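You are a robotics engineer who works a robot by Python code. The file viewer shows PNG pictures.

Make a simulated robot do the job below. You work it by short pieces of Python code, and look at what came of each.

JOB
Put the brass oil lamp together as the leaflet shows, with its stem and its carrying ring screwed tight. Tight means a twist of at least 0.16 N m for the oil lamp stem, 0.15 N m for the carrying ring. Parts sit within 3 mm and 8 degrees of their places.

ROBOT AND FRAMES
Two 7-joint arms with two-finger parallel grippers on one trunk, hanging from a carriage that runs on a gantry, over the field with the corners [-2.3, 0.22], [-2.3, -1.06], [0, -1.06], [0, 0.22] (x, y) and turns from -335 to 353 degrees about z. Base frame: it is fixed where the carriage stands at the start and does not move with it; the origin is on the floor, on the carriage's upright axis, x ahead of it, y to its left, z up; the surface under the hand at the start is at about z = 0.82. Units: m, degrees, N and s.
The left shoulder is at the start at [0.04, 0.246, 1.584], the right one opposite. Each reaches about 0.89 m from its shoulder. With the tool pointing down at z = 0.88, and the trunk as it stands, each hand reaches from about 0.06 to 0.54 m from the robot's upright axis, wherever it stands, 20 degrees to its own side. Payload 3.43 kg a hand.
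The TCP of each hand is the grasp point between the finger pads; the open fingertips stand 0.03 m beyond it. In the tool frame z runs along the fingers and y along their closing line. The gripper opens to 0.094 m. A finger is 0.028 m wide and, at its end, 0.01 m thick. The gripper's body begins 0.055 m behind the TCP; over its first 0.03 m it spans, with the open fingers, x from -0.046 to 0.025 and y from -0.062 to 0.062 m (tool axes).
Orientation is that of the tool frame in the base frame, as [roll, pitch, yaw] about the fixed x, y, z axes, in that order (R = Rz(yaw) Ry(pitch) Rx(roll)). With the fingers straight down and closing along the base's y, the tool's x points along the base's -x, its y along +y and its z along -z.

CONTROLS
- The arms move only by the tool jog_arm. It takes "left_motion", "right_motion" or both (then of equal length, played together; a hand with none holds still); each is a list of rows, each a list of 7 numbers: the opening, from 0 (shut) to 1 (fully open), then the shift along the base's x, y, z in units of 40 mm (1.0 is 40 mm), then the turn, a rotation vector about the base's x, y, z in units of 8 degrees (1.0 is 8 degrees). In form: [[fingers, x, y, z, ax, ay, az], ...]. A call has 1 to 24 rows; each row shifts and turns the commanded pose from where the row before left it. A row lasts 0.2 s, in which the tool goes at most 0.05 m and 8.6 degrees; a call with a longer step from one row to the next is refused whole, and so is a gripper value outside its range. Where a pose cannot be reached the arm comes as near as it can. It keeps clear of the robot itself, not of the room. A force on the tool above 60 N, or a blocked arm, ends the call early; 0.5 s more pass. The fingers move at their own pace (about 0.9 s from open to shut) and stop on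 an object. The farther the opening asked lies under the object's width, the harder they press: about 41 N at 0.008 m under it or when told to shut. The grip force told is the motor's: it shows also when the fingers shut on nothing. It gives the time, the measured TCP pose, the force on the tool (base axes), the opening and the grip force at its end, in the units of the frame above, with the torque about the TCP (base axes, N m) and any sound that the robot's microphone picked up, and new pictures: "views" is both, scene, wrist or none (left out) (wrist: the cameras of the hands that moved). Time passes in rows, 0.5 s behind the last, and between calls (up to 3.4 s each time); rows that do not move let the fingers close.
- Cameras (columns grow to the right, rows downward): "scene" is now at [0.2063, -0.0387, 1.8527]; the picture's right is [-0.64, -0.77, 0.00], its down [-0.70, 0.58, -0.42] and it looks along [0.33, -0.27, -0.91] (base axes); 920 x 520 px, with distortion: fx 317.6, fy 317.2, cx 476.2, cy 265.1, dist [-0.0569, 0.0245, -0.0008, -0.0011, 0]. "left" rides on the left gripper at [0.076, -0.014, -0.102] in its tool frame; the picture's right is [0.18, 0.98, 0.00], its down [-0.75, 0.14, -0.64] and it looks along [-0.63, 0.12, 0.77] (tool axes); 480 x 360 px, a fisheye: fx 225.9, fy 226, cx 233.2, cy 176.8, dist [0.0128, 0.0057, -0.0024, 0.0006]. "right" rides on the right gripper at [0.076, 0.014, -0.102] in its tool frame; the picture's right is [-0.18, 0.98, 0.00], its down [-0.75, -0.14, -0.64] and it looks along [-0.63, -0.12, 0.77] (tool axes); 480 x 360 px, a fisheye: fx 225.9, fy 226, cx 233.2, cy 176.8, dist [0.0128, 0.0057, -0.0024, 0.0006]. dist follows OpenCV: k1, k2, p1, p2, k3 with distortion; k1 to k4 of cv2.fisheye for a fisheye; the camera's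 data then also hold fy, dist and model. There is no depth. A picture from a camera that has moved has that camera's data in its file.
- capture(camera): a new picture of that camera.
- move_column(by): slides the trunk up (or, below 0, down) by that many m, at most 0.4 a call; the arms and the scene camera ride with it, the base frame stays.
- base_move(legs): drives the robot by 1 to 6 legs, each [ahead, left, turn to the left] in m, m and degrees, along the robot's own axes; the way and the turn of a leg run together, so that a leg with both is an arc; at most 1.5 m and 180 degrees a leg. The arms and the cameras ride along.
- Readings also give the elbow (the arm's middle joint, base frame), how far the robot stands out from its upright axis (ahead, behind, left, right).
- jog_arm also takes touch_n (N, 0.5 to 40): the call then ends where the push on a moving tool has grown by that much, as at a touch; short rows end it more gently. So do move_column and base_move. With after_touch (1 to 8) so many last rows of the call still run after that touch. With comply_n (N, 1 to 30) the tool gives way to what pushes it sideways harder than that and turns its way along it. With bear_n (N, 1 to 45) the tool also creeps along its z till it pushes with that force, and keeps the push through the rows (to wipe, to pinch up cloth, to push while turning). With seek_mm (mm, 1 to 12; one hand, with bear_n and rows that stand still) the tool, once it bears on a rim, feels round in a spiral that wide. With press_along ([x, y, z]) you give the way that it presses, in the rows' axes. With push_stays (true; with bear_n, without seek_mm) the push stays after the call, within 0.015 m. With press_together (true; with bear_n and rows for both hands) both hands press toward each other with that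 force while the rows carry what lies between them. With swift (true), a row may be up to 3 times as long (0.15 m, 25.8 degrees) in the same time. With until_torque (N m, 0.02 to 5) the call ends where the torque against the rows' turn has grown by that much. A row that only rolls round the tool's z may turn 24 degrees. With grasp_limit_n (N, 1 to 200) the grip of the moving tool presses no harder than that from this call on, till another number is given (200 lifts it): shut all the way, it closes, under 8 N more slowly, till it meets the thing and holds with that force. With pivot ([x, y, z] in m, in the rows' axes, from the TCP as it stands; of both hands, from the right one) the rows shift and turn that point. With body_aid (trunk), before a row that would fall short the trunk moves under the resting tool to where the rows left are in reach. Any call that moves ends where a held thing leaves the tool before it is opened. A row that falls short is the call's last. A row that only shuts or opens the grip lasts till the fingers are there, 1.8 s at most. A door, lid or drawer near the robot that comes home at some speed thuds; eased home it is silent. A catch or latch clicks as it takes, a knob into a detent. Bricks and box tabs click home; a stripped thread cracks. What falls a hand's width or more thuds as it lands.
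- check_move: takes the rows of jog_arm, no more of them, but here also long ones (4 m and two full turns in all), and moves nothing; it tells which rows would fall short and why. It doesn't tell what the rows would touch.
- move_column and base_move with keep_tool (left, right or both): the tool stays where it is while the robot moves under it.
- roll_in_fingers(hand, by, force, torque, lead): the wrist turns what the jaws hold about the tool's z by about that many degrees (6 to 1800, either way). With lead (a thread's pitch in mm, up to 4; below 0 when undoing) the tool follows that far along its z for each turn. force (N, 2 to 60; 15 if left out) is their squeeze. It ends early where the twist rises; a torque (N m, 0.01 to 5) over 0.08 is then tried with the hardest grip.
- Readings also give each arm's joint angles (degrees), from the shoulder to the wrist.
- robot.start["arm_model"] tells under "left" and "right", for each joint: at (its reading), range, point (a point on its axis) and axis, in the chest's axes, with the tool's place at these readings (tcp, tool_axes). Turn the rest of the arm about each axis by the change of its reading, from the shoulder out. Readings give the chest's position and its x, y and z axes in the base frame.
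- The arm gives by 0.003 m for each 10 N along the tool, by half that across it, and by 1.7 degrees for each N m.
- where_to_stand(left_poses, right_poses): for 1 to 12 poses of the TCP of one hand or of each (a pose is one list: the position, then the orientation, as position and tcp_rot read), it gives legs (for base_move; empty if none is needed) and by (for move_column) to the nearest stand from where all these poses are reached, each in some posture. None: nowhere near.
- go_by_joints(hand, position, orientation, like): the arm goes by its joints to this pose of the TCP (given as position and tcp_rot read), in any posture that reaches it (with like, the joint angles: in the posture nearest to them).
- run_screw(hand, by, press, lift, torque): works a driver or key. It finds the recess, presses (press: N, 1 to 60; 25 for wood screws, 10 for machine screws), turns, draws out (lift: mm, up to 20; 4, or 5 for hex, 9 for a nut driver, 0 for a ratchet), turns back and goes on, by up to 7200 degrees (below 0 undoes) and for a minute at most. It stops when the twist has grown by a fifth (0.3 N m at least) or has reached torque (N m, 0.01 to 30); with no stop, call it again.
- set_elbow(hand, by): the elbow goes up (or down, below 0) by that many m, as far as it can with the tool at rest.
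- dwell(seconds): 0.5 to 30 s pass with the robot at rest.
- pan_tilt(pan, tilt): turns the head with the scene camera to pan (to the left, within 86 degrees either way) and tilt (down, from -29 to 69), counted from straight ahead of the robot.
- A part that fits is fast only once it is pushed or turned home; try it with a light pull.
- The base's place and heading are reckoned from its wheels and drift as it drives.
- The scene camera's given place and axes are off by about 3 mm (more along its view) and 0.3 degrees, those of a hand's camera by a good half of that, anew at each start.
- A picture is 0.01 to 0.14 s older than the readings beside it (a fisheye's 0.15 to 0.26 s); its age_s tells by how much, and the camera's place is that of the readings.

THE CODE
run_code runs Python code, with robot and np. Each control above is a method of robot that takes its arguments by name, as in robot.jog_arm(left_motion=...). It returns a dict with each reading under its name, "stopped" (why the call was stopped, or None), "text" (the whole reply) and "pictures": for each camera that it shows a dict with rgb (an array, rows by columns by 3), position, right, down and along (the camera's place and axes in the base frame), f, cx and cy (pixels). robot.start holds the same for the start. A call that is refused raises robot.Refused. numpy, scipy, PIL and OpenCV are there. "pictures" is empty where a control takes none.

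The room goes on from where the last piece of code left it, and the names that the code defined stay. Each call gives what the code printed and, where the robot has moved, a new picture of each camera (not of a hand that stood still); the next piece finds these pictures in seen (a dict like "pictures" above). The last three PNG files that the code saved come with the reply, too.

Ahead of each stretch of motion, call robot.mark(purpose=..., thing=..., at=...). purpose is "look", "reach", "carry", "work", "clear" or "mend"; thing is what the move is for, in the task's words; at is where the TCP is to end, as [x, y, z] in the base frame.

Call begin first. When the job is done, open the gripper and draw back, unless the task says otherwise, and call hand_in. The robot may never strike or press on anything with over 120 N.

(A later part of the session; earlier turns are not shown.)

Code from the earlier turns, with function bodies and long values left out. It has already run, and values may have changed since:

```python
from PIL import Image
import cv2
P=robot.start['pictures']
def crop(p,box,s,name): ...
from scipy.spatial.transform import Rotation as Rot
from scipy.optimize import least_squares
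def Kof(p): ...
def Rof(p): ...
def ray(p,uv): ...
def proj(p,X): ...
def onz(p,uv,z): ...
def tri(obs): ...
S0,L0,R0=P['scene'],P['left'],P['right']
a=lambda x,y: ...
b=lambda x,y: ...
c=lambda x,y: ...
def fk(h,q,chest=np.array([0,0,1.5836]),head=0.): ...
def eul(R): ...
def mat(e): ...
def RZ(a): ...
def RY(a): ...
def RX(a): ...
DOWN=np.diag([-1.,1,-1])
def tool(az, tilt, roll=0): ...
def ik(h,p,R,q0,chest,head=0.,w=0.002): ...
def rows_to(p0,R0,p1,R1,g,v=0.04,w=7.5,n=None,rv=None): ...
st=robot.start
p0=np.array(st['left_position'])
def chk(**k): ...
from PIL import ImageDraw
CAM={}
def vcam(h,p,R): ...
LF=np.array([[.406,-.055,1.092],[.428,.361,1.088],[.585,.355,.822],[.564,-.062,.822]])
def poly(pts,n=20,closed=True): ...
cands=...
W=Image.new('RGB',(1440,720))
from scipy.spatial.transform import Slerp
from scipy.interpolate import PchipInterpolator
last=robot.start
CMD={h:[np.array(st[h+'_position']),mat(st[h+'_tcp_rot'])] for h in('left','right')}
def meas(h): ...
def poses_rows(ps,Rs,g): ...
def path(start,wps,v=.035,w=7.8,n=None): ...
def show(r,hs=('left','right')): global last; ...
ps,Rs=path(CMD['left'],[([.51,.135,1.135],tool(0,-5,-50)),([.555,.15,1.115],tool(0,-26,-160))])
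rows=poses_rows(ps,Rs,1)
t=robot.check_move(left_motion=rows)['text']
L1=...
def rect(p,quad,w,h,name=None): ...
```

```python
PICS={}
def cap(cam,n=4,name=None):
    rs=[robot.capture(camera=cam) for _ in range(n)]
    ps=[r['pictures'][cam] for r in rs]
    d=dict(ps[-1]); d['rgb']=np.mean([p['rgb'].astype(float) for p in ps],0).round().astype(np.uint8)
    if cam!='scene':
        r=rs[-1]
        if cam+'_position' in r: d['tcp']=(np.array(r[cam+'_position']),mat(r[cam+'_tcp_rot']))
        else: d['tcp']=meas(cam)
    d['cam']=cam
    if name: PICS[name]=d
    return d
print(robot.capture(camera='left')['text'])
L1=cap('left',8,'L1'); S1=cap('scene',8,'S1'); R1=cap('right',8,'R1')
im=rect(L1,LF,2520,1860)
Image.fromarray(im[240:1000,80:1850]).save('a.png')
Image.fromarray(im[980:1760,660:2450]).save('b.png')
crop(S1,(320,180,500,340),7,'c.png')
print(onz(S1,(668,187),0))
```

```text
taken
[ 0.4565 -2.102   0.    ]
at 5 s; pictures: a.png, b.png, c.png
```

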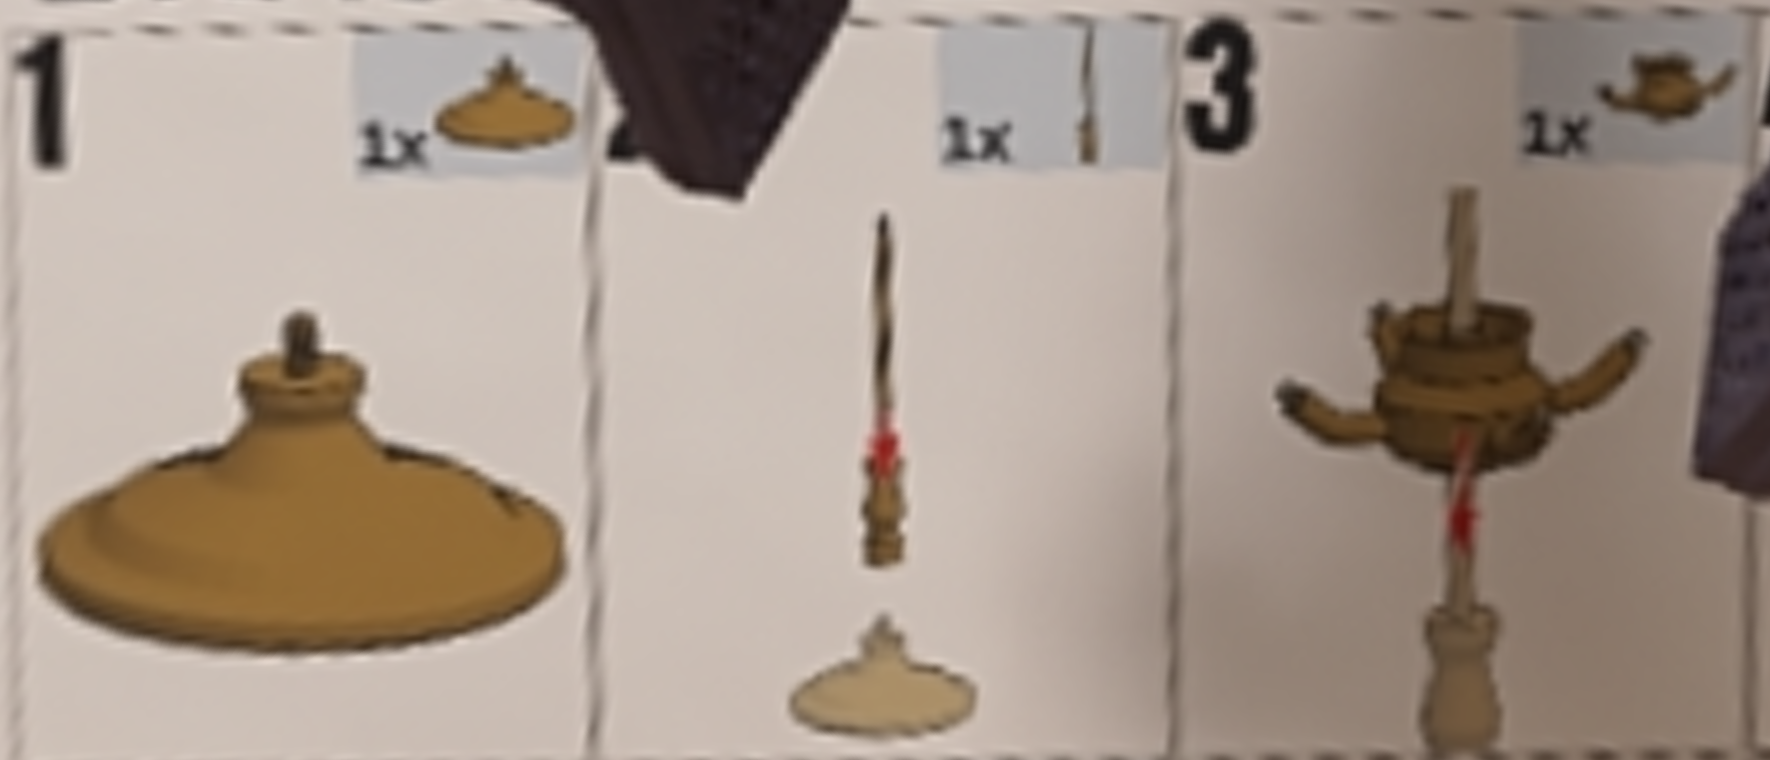

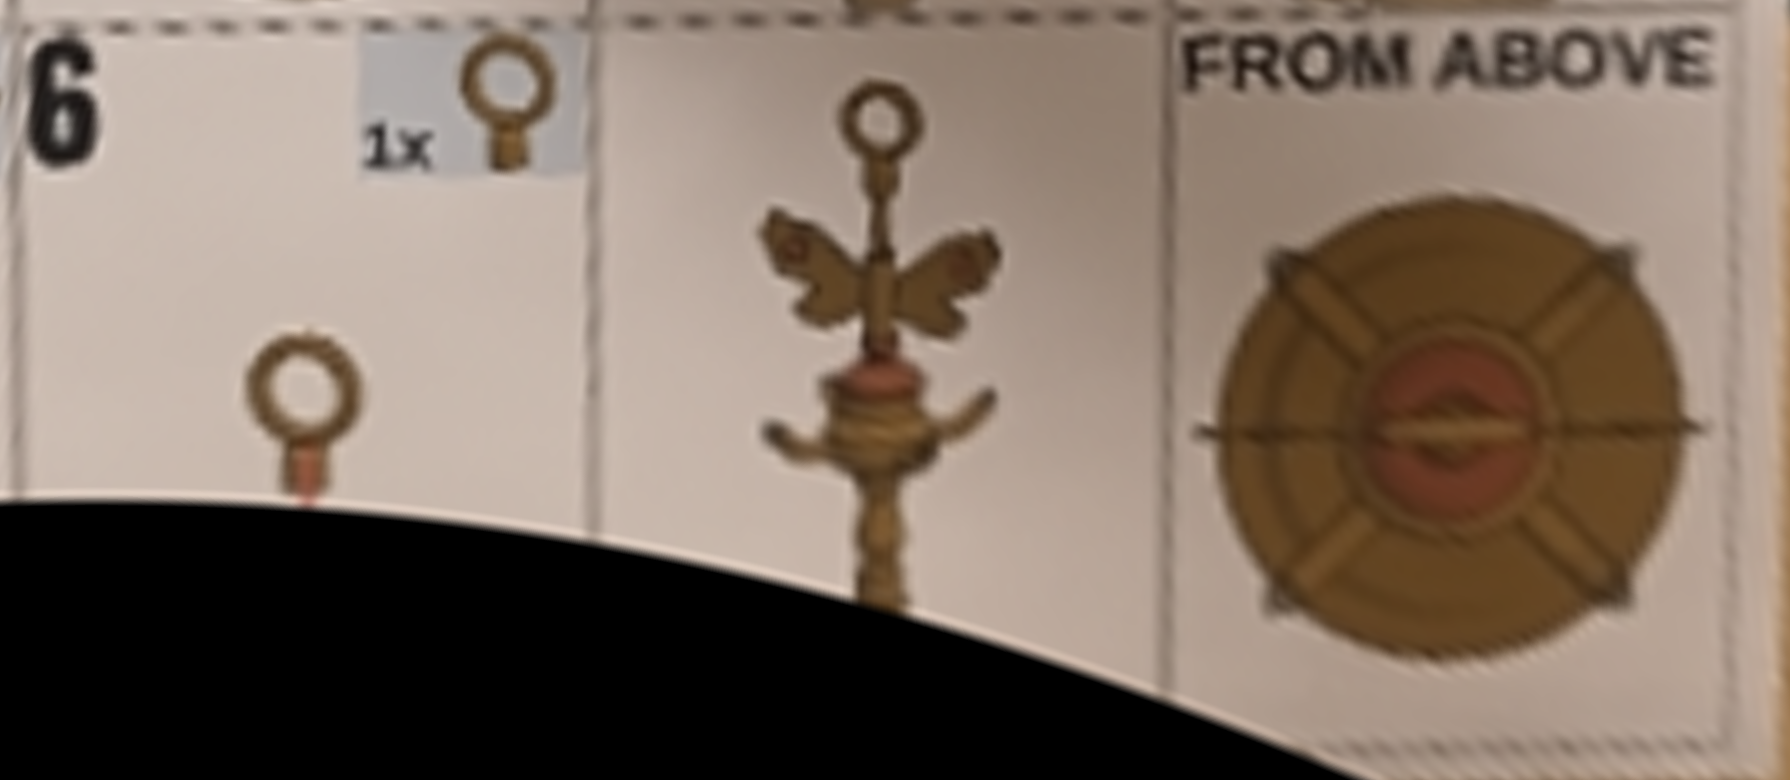

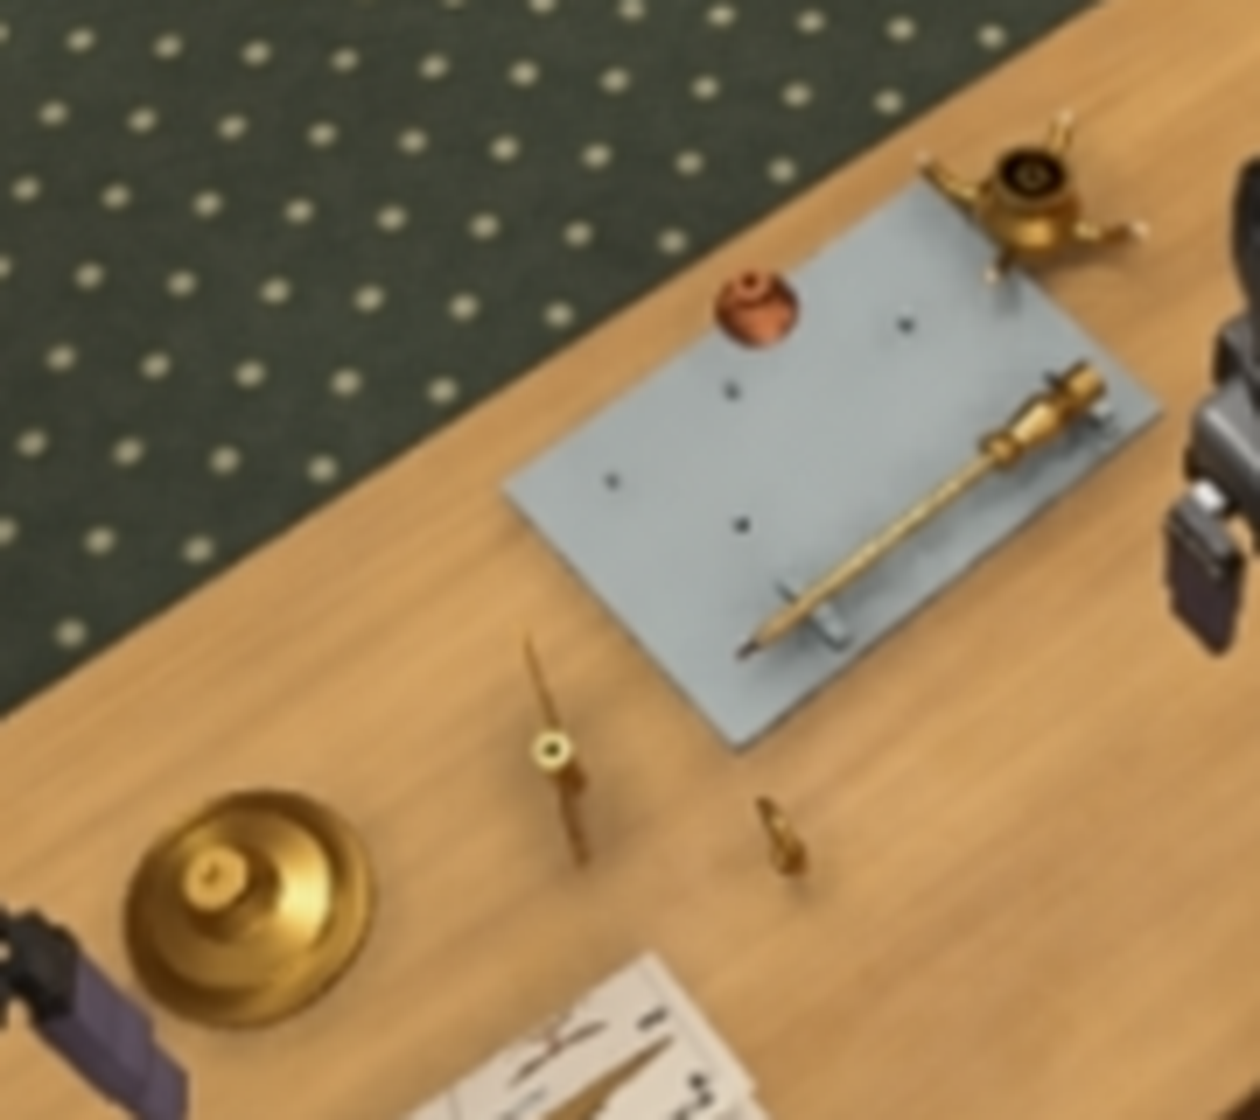

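```python
u,v=np.meshgrid(np.linspace(0,1,30),np.linspace(0,1,20))
LFP=(LF[0]*((1-u)*(1-v))[...,None]+LF[1]*(u*(1-v))[...,None]+LF[2]*(u*v)[...,None]+LF[3]*((1-u)*v)[...,None]).reshape(-1,3)
def armclear(h,q,chest,head,O=None):
    if O is None: O=LFP
    t,T,pts=fk(h,q,chest,head)
    A=poly([pts[1],pts[3],pts[4],pts[5],t-T[:,2]*.07],15,False)
    return np.linalg.norm(A[:,None]-O[None],axis=2).min()
def test(h,p,R,y0,hd,z,q0=None,lab=''):
    ch=np.array([0,y0,z])
    if q0 is None: q0=[30,15,0,50,0,-70,0]
    best=None
    for j7 in (q0[6],120,-120):
        q,e1,e2=ik(h,p,R,list(q0[:6])+[j7],ch,hd)
        if best is None or e1+e2<best[1]+best[2]-.2: best=(q,e1,e2)
    q,e1,e2=best
    print(lab,h,'y0',y0,'hd',hd,'z',z,q.round(0),'err',round(e1,1),round(e2,1),'elb',fk(h,q,ch,hd)[2][3].round(2),'leaf',armclear(h,q,ch,hd).round(3))
    return q
for hd in(-30,-45,-60):
  for z in(1.58,1.5,1.42):
    test('left',[.706,.072,.885],tool(90,0,0),0,hd,z,[30,15,0,50,0,-70,90])
print('in place, both hands')
for y0,hd,z in[(-.1,-3,1.3),(-.15,0,1.25),(-.15,0,1.35)]:
    test('left',[.706,.072,1.09],tool(90,0,0),y0,hd,z)
    test('right',[.706,.072,.955],tool(55,60,0),y0,hd,z)
```

```text
left y0 0 hd -30 z 1.58 [ 40.  12.  13.  10.  -0. -45. 102.] err 37.2 6.6 elb [0.4  0.14 1.35] leaf 0.167
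 left y0 0 hd -30 z 1.5 [ 46.  13.  12.  11.   0. -58. 102.] err 0.9 0.2 elb [0.42 0.13 1.29] leaf 0.162
 left y0 0 hd -30 z 1.42 [ 31.   8.  15.  51.   6. -83.  97.] err 0.0 0.0 elb [0.36 0.14 1.15] leaf 0.046
 left y0 0 hd -45 z 1.58 [ 34.  22.  30.  10.  -0. -48.  98.] err 9.9 1.8 elb [0.44 0.11 1.34] leaf 0.18
 left y0 0 hd -45 z 1.5 [ 21.  14.  34.  49.   2. -74.  96.] err 0.0 0.0 elb [0.37 0.12 1.21] leaf 0.09
 left y0 0 hd -45 z 1.42 [ 17.  12.  34.  68.   8. -89.  92.] err 0.0 0.0 elb [0.35 0.12 1.11] leaf 0.018
 left y0 0 hd -60 z 1.58 [ 14.  24.  52.  30.  -6. -57. 100.] err 0.0 0.0 elb [0.42 0.09 1.29] leaf 0.163
 left y0 0 hd -60 z 1.5 [  9.  14.  57.  61.   1. -77.  91.] err 0.0 0.0 elb [0.36 0.08 1.18] leaf 0.072
 left y0 0 hd -60 z 1.42 [  8.  12.  56.  77.   8. -91.  85.] err 0.0 0.0 elb [0.34 0.08 1.1 ] leaf 0.009
in place, both hands
 left y0 -0.1 hd -3 z 1.3 [  65.   -1.  -17.   45.   39. -114.   65.] err 0.0 0.0 elb [0.37 0.11 1.19] leaf 0.103
 right y0 -0.1 hd -3 z 1.3 [ 67. -18. -82.  18. -21.  12.  59.] err 0.1 0.0 elb [ 0.32 -0.23  1.18] leaf 0.125
 left y0 -0.15 hd 0 z 1.25 [  69.   -2.   -3.   46.    6. -115.   87.] err 1.1 0.0 elb [0.37 0.09 1.16] leaf 0.077
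 right y0 -0.15 hd 0 z 1.25 [ 59. -23. -17.  22. -27. -23.   1.] err 0.1 0.0 elb [ 0.32 -0.26  1.12] leaf 0.128
 left y0 -0.15 hd 0 z 1.35 [  65.   -3.  -11.   36.   39. -104.   60.] err 0.0 0.0 elb [0.36 0.07 1.24] leaf 0.149
 right y0 -0.15 hd 0 z 1.35 [  65.  -23. -120.   11.   -1.   15.   96.] err 21.4 2.0 elb [ 0.31 -0.24  1.21] leaf 0.116
at 5 s; pictures: none, as the robot has not moved
```

```python
CMD['left']=[ps[-1],Rs[-1]]
def go(h,wps,g,v=.035,w=7.8,n=None,start=None,tail=0,force=False,**k):
    ps,Rs=path(start or CMD[h],wps,v,w,n)
    rows=poses_rows(ps,Rs,g)
    rows+= [[rows[-1][0],0,0,0,0,0,0]]*tail
    assert len(rows)<=24,len(rows)
    t=robot.check_move(**{h+'_motion':rows})['text']
    if not t.startswith('every'):
        print('CHECK',t)
        if not force: raise RuntimeError('not in reach')
    r=robot.jog_arm(**{h+'_motion':rows},**k); show(r,(h,))
    CMD[h]=[ps[-1],Rs[-1]]
    m=meas(h); print('  rows',len(rows),'off',((m[0]-ps[-1])*1000).round(1),np.degrees(Rot.from_matrix(m[1]@Rs[-1].T).as_rotvec()).round(2))
    if r['stopped'] or k: CMD[h]=list(m)
    return r
robot.mark(purpose='reach',thing='oil lamp foot',at=[.635,.10,1.04])
go('left',[([.635,.10,1.04],tool(115,0,0))],1)
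L2=cap('left',6,'L2'); rect(L2,LF,1260,930,'a.png');
```

```text
CHECK left hand would fall short: row 7 (row 7: the arm is stretched; short by 0.01 m and 4.0 degrees; the last pose is in reach with the trunk moved by -0.15 m; with body_aid the robot looks for a place from which the rows are in reach)
Traceback (most recent call last):
  File "code9", line 18, in <module>
    go('left',[([.635,.10,1.04],tool(115,0,0))],1)
    ~~^^^^^^^^^^^^^^^^^^^^^^^^^^^^^^^^^^^^^^^^^^^^
  File "code9", line 11, in go
    if not force: raise RuntimeError('not in reach')
                  ^^^^^^^^^^^^^^^^^^^^^^^^^^^^^^^^^^
RuntimeError: not in reach
at 5 s; pictures: scene
```

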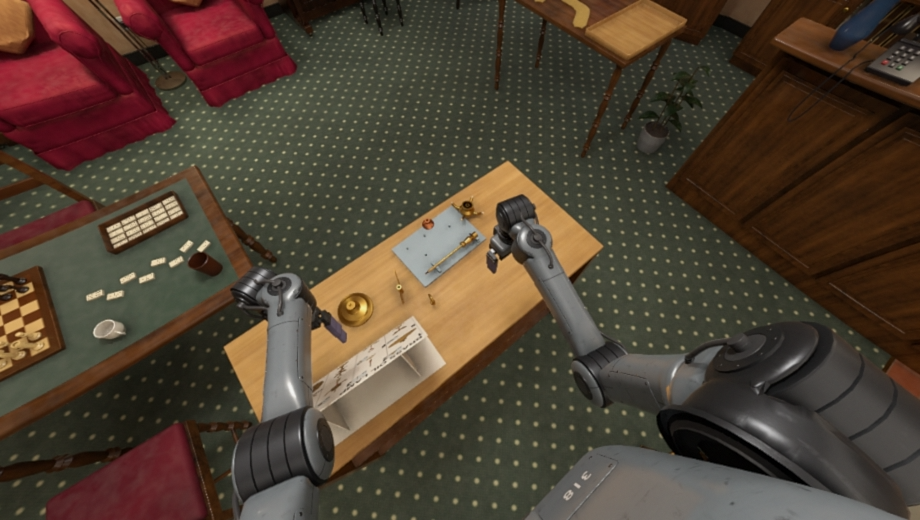

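```python
robot.mark(purpose='reach',thing='oil lamp foot',at=[.62,.10,1.055])
go('left',[([.62,.10,1.055],tool(125,0,0))],1)
L2=cap('left',6,'L2'); rect(L2,LF,1260,930,'a.png');
```

```text
stopped: None
  clock: 6.4
  left_position: [0.6186, 0.101, 1.056]
  left_tcp_rot: [-179.8, -0.1, -55.1]
  left_wrist_force: [-0.2, -0.2, 0.8]
  left_moment: [0.02, -0.03, 0.01]
  left_finger_gap: 0.0938
  left_gripper_force: 0.0
  left_joint angles: [43.9, -14.5, -4.7, 29.7, 25.7, -73.3, 113.5]
  left_elbow: [0.2898, 0.1578, 1.3694]
  left joints allow a turn about the tool's z of: [350.0, -70.0]
  robot x, y, heading: [0.0029, -0.0028, -0.1]
  chest position: [-0.0014, -0.0004, 1.5836]
  rows 6 off [-1.4  1.   1. ] [ 0.03 -0.22 -0.1 ]
at 6 s; pictures: scene, left, a.png
```

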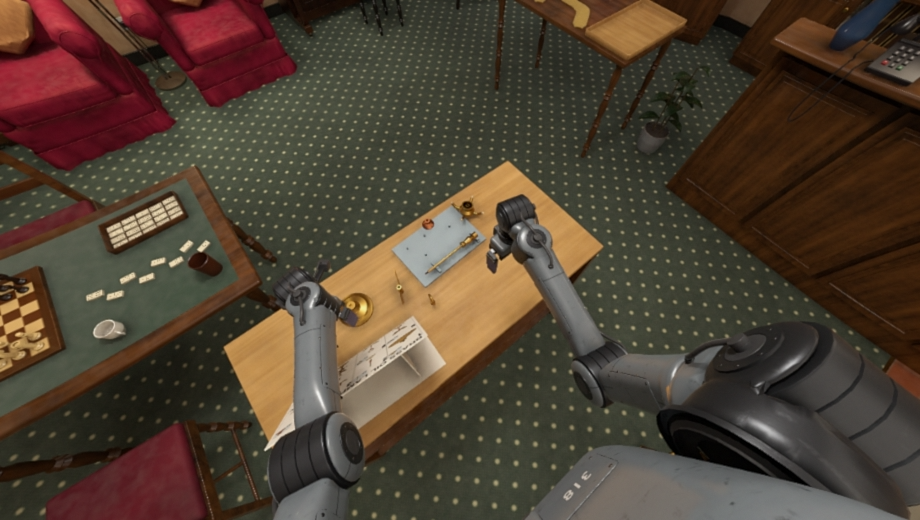

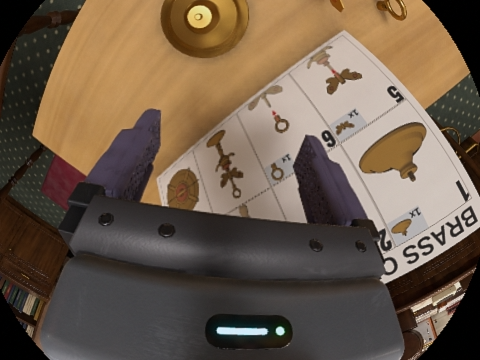

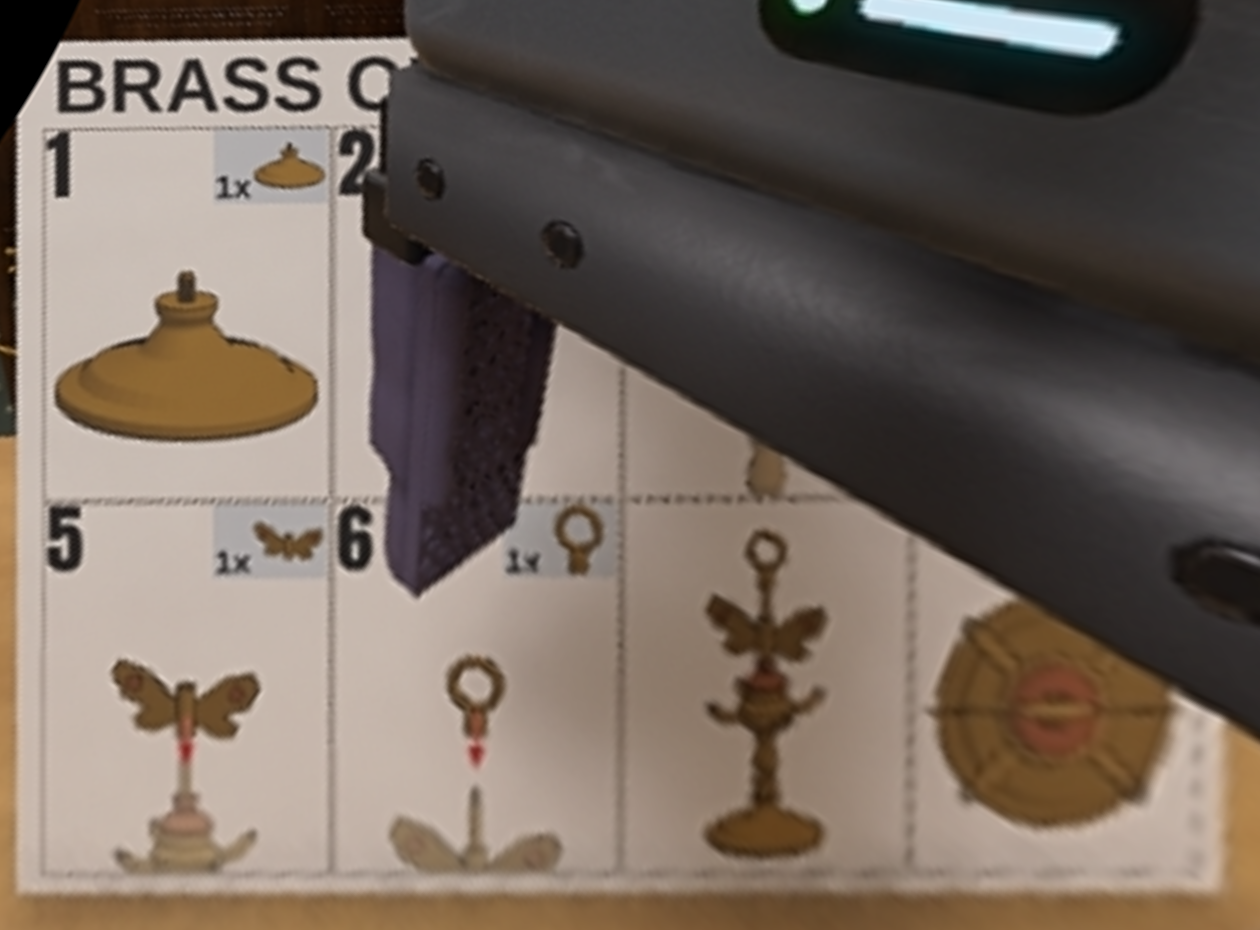

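```python
def zoom(p,c,half,s=None,lines=(),pts=(),step=None,gain=1.):
    hx,hy=(half,half) if np.isscalar(half) else half
    s=s or max(1,int(660/(2*hx)))
    x0,y0=int(round(c[0]-hx)),int(round(c[1]-hy))
    rgb=p['rgb'] if gain==1 else (255*(p['rgb']/255.)**(1/gain)).astype(np.uint8)
    im=Image.fromarray(rgb).crop((x0,y0,x0+2*hx,y0+2*hy)).resize((2*hx*s,2*hy*s),Image.BICUBIC)
    d=ImageDraw.Draw(im); step=step or (5 if hx<=25 else 10 if hx<=70 else 20)
    f=lambda uv:((uv[0]-x0+.5)*s,(uv[1]-y0+.5)*s)
    for x in range(-(-x0//step)*step,x0+2*hx,step):
        X=f((x,0))[0]; d.line([(X,0),(X,7)],fill='cyan'); d.text((X-8,8),str(x),fill='cyan')
        for y in range(-(-y0//step)*step,y0+2*hy,step):
            Y=f((0,y))[1]; d.rectangle([X-.5,Y-.5,X+.5,Y+.5],fill='cyan')
    for y in range(-(-y0//step)*step,y0+2*hy,step):
        Y=f((0,y))[1]; d.line([(0,Y),(7,Y)],fill='cyan'); d.text((9,Y-5),str(y),fill='cyan')
    for L in lines: d.line([f(x) for x in proj(p,np.array(L))],fill=(0,255,0),width=1)
    for X in pts:
        a_,b_=f(proj(p,np.array(X))); d.line([(a_-5,b_),(a_+5,b_)],fill='red'); d.line([(a_,b_-5),(a_,b_+5)],fill='red')
    return im
def sheet(ims,name,cols=None):
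    cols=cols or len(ims); w=max(i.width for i in ims);h=max(i.height for i in ims)
    W=Image.new('RGB',(w*cols,h*(-(-len(ims)//cols))))
    for i,m in enumerate(ims): W.paste(m,(i%cols*w,i//cols*h))
    W.save(name)
def circ(c,r,ax=(0,0,1),n=48):
    ax=np.array(ax,float);ax/=np.linalg.norm(ax); e=np.cross(ax,[.3,.9,.1]);e/=np.linalg.norm(e);f=np.cross(ax,e)
    t=np.linspace(0,2*np.pi,n+1); return np.array(c)+r*(np.outer(np.cos(t),e)+np.outer(np.sin(t),f))
F=np.array([.706,.0723])
def footlines(F,z0=.82): return [circ([*F,z0+z],r) for z,r in[(.003,.056),(.044,.013),(.056,.0035)]]
sheet([zoom(p,proj(p,[*F,.845]),hf,lines=footlines(F)) for p,hf in[(L2,50),(L0,33),(R1,25),(S1,22)]],'a.png',2)
```

```text
at 6 s; pictures: a.png
```

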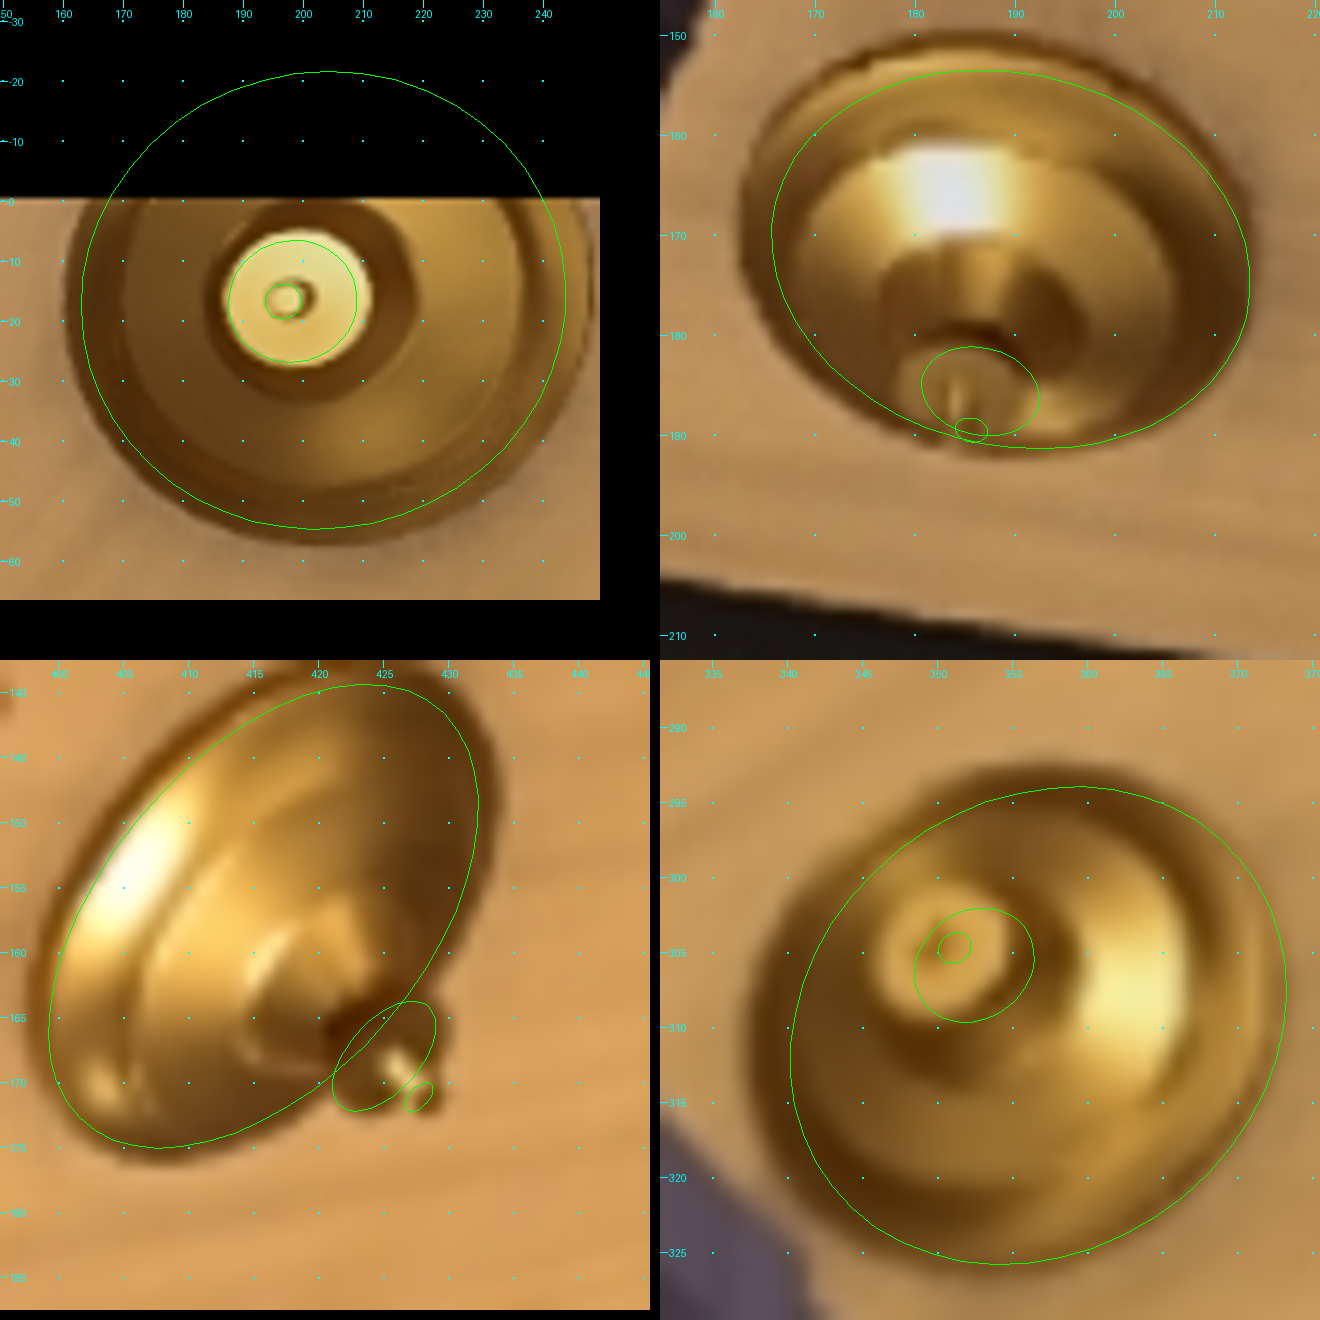

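```python
robot.mark(purpose='reach',thing='oil lamp foot',at=[.705,.071,.95])
r=robot.base_move(legs=[[0,0,-60]],keep_tool='left'); show(r)
CMD={h:list(meas(h)) for h in('left','right')}
S2=cap('scene',4,'S2')
print(armclear('left',last['left_joint angles'],np.array(last['chest position']),last['robot x, y, heading'][2]))
```

```text
stopped: None
  clock: 15.1
  left_position: [0.6177, 0.1058, 1.0552]
  left_tcp_rot: [179.9, -0.1, -54.6]
  left_wrist_force: [-0.8, -0.4, -0.8]
  left_moment: [-0.01, -0.02, -0.01]
  left_finger_gap: 0.0938
  left_gripper_force: 0.0
  left_joint angles: [-2.4, 3.8, 49.4, 92.8, 46.8, -96.1, 88.7]
  left_elbow: [0.2757, 0.1061, 1.2489]
  right_position: [-0.076, -0.5661, 1.0914]
  right_tcp_rot: [-180.0, 0.0, 120.5]
  right_wrist_force: [-0.1, 0.7, -0.8]
  right_moment: [0.01, -0.04, -0.01]
  right_finger_gap: 0.0941
  right_gripper_force: 0.1
  right_joint angles: [5.1, 1.4, 14.3, 94.8, 0.7, -100.1, -15.0]
  right_elbow: [-0.176, -0.2215, 1.2477]
  robot x, y, heading: [0.0008, -0.0014, -59.4]
  chest position: [-0.0, 0.0, 1.5848]
0.15179754302622162
at 15 s; pictures: scene, right, left
```

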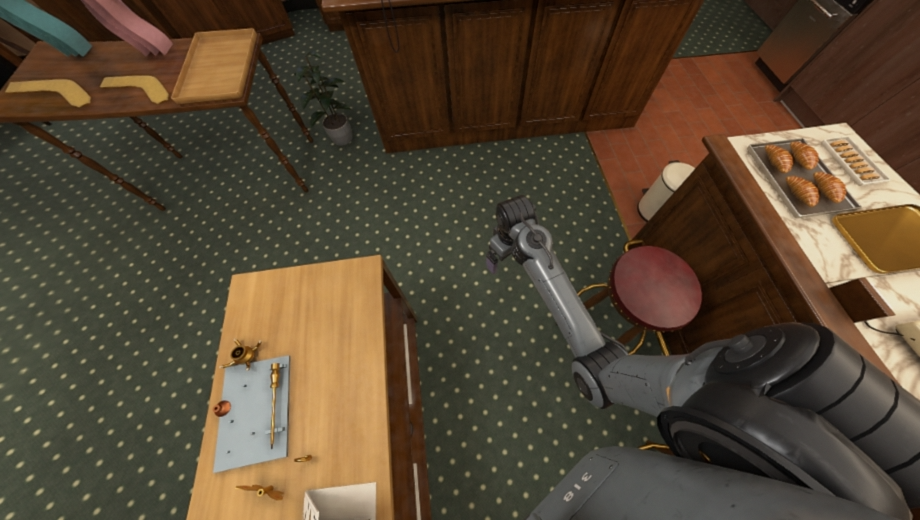

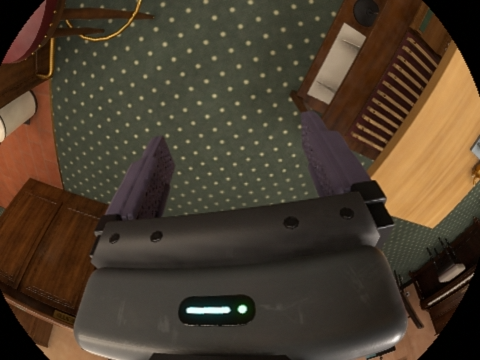

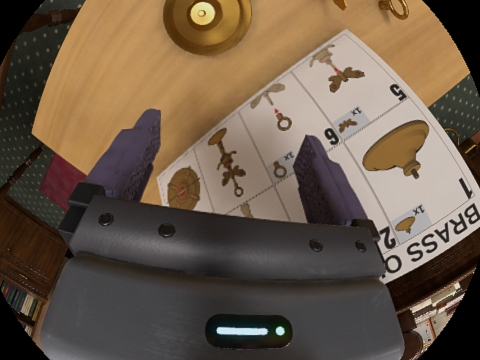

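```python
L3=cap('left',4,'L3')
go('left',[([.705,.072,.95],tool(80,0,0))],.55)
L4=cap('left',4,'L4')
def footlines(F,z0=.82): return [circ([*F,z0+z],r) for z,r in[(.004,.06),(.047,.014),(.058,.004)]]
F=np.array([.705,.072])
sheet([zoom(p,proj(p,[*F,.865]),hf,lines=footlines(F)) for p,hf in[(L2,22),(L3,22),(L4,80),(L4,30)]],'a.png',2)
```

```text
stopped: None
  clock: 16.8
  left_position: [0.7062, 0.0714, 0.9493]
  left_tcp_rot: [179.8, -0.1, -100.1]
  left_wrist_force: [0.2, 0.5, 0.0]
  left_moment: [-0.01, 0.01, 0.01]
  left_finger_gap: 0.0517
  left_gripper_force: 0.1
  left_joint angles: [14.5, 13.9, 58.5, 53.7, 17.3, -72.4, 63.4]
  left_elbow: [0.3714, 0.0629, 1.276]
  left joints allow a turn about the tool's z of: [360.0, -210.0]
  robot x, y, heading: [0.0008, -0.0014, -59.4]
  chest position: [-0.0, 0.0, 1.5848]
  rows 6 off [ 1.2 -0.6 -0.7] [-0.06  0.21 -0.1 ]
at 17 s; pictures: scene, left, a.png
```

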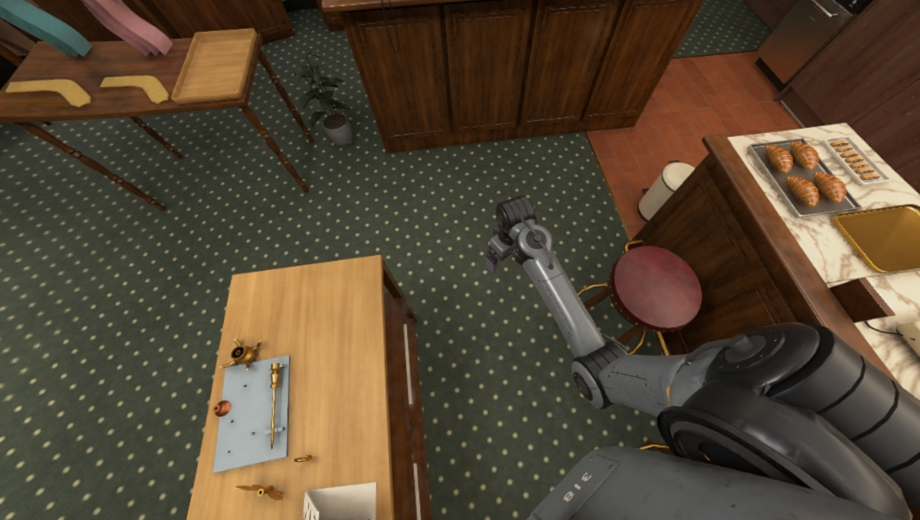

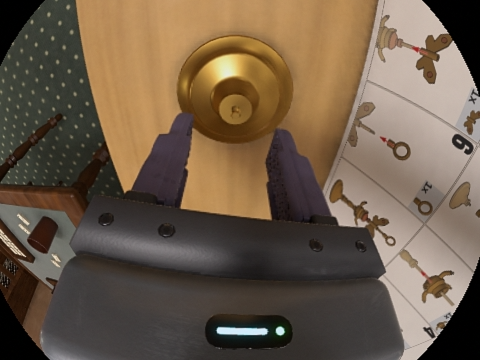

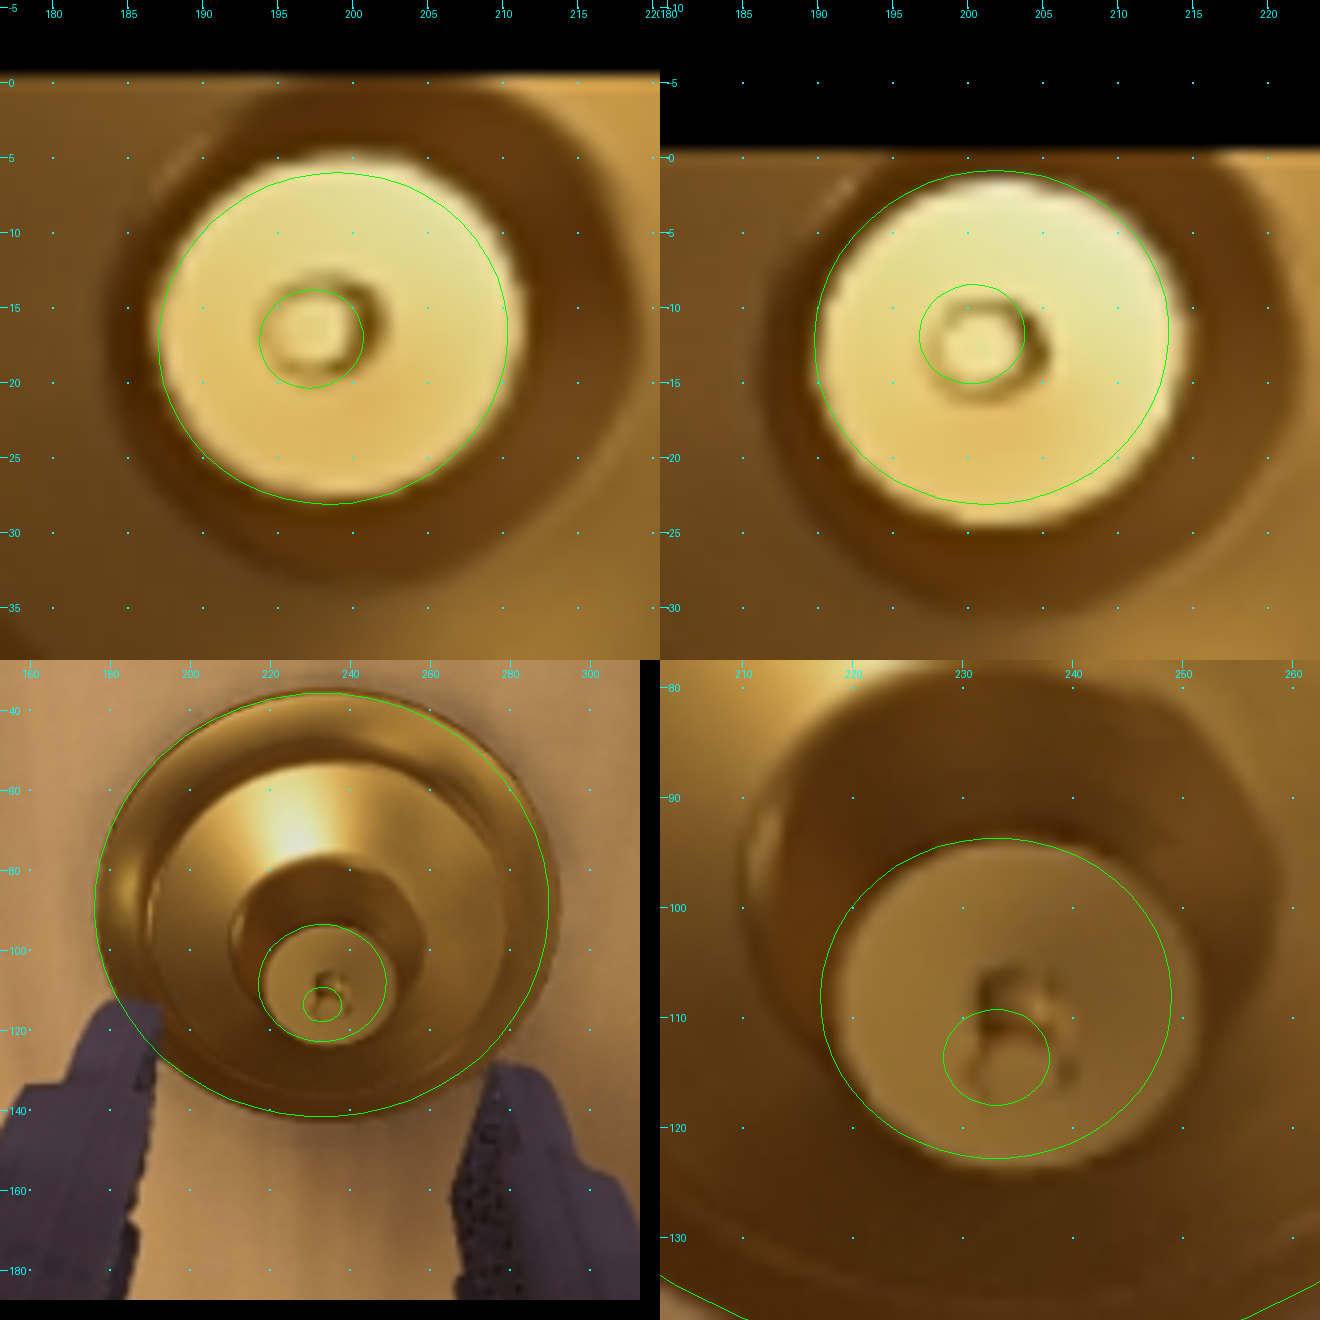

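```python
X,e=tri([(L3,(202.1,13.0)),(L4,(235.0,109.0))]);print(X,e)
print(np.linalg.norm(onz(L4,(218.5,109),X[2])-onz(L4,(251.6,109),X[2])))
print(tri([(L3,(200.7,12.6)),(L4,(235.3,114.7))]))
sheet([zoom(L3,(150,130),30,gain=1.8),zoom(L3,(310,155),30,gain=1.8),zoom(L4,(183,130),30,gain=1.8),zoom(L4,(282,150),30,gain=1.8)],'a.png',2)
```

```text
[0.7034 0.0724 0.867 ] [ 0.2  0.1 -0.1  0. ]
0.029056550327651327
(array([0.7034, 0.0722, 0.8799]), array([ 0.3,  0.2, -0.2,  0.1]))
at 17 s; pictures: a.png
```

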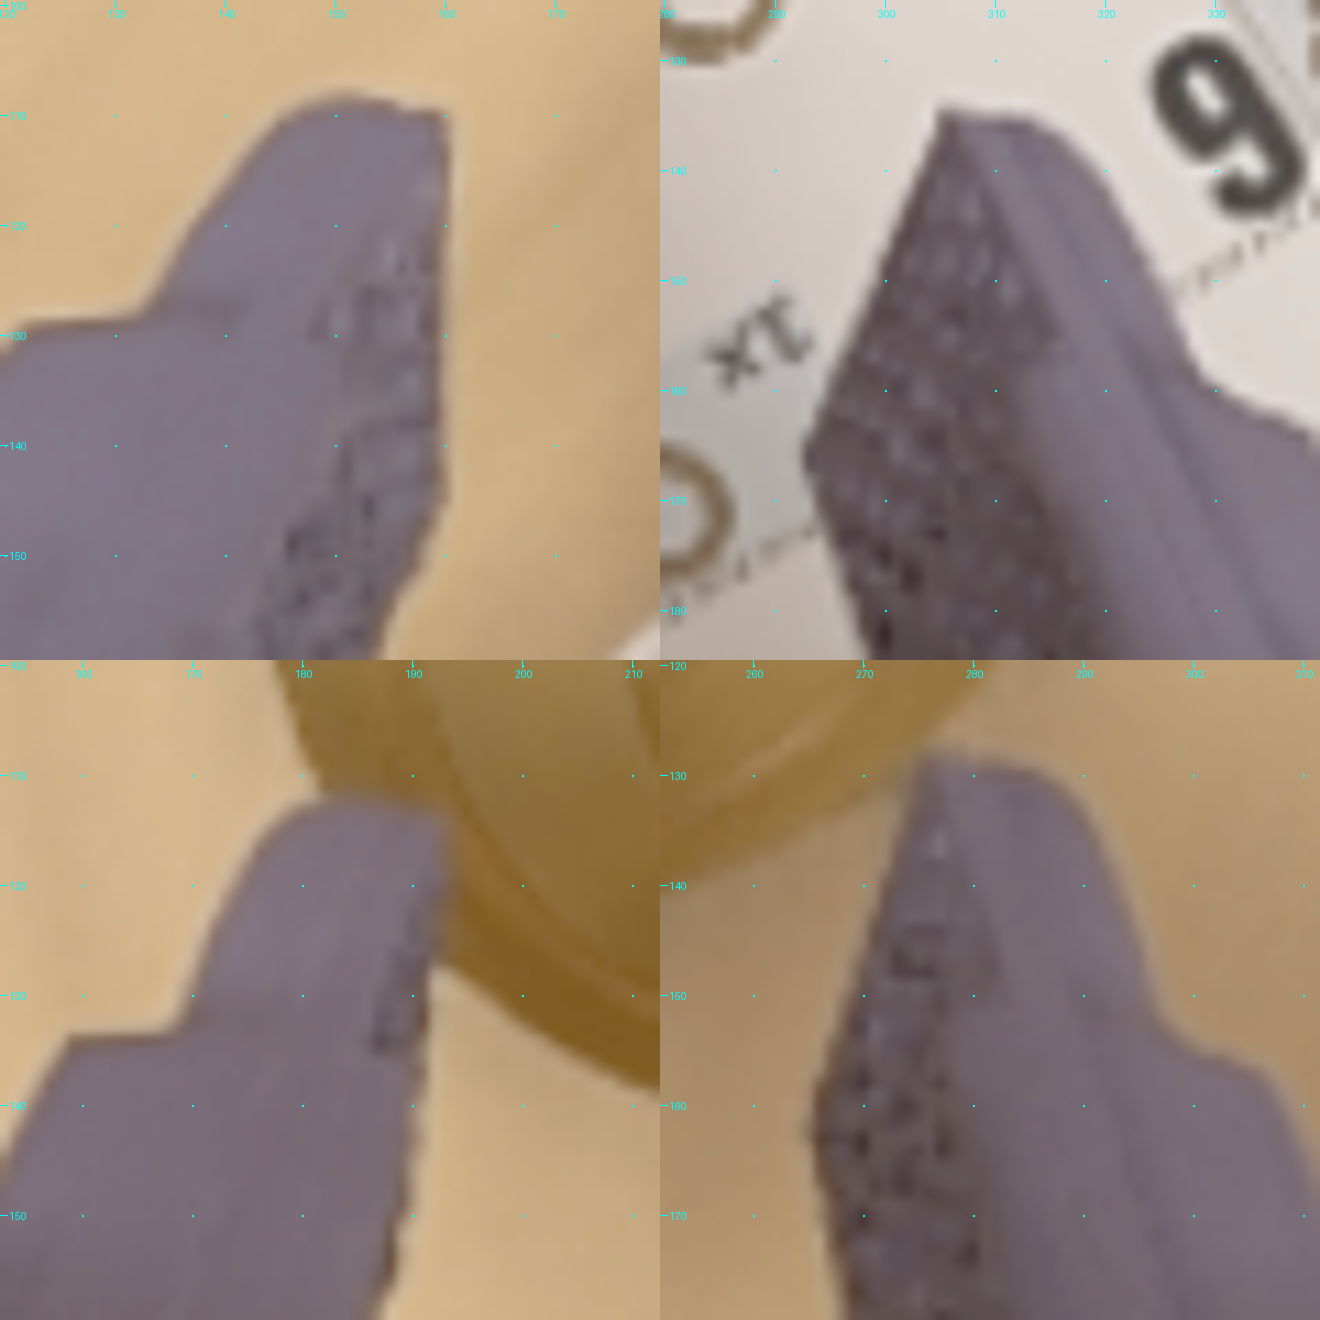

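```python
for n_ in ['L1','L2','L3','L4']:
    p=PICS[n_]; t,T=p['tcp']
    print(n_,T.T@(p['position']-t),np.degrees(Rot.from_matrix((T.T@Rof(p))@CAM['left'][1].T).as_rotvec()))
Ms=[PICS[n_]['tcp'][1].T@Rof(PICS[n_]) for n_ in ['L1','L2','L3','L4']]
CAM['left']=(np.mean([PICS[n_]['tcp'][1].T@(PICS[n_]['position']-PICS[n_]['tcp'][0]) for n_ in ['L1','L2','L3','L4']],0),Rot.from_matrix(Ms).mean().as_matrix())
tc=vcam('left',np.zeros(3),np.eye(3))
for lab,obs in [('near',[(-.0469,(160.2,109.4)),(.0469,(305,134.2)),(-.02585,(193.9,113.5)),(.02585,(275,127.6))]),('far',[(-.0469,(160,145)),(.0469,(292.3,166)),(.02585,(264.8,161.5))])]:
    r=least_squares(lambda x:np.concatenate([proj(tc,x[:3]+[0,y+np.sign(y)*x[3],0])-uv for y,uv in obs]),[0,0,.03,0])
    print(lab,r.x,r.fun.round(1))
```

```text
L1 [ 0.0767 -0.0148 -0.1034] [-0.2773  0.071  -0.0148]
L2 [ 0.0785 -0.0125 -0.1021] [-0.0098 -0.1357  0.1997]
L3 [ 0.0757 -0.0136 -0.1017] [-0.0283  0.0453  0.2222]
L4 [ 0.0757 -0.0129 -0.1032] [-0.0291  0.0227  0.1001]
near [ 0.0177 -0.0013  0.023  -0.0004] [ 0.1  0.3  0.2 -0.5 -0.2  0.4 -0.1 -0.2]
far [-0.0108 -0.001   0.0257  0.0007] [-0.1  0.7  0.1 -0.4  0.1 -0.4]
at 17 s; pictures: none, as the robot has not moved
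```

```python
for i in range(2): p=robot.capture(camera='left')['pictures']['left']; print(p['position'],p['along'])
print(seen['left']['position'])
robot.mark(purpose='reach',thing='oil lamp foot',at=[.7025,.0745,.883])
go('left',[([.7025,.0745,.883],tool(80,0,0))],.45,v=.02)
L5=cap('left',4,'L5')
sheet([zoom(L5,(235,140),70,lines=footlines([.7034,.0724]),gain=1.4)],'a.png')
```

```text
[ 0.706  -0.0053  1.0526] [-0.0071  0.641  -0.7675]
[ 0.706  -0.0053  1.0526] [-0.0071  0.641  -0.7675]
[ 0.706  -0.0053  1.0526]
stopped: None
  clock: 18.0
  left_position: [0.7033, 0.0745, 0.8844]
  left_tcp_rot: [179.9, -0.2, -100.1]
  left_wrist_force: [0.8, -0.7, -0.5]
  left_moment: [0.01, -0.01, 0.0]
  left_finger_gap: 0.0428
  left_gripper_force: 0.2
  left_joint angles: [20.1, 23.1, 60.8, 25.2, 11.6, -54.3, 66.7]
  left_elbow: [0.4276, 0.0677, 1.3091]
  left joints allow a turn about the tool's z of: [290.0, -130.0]
  robot x, y, heading: [0.0008, -0.0014, -59.4]
  chest position: [0.0001, 0.0, 1.5848]
  rows 4 off [0.8 0.  1.4] [-0.18  0.13 -0.1 ]
at 18 s; pictures: scene, left, a.png
```

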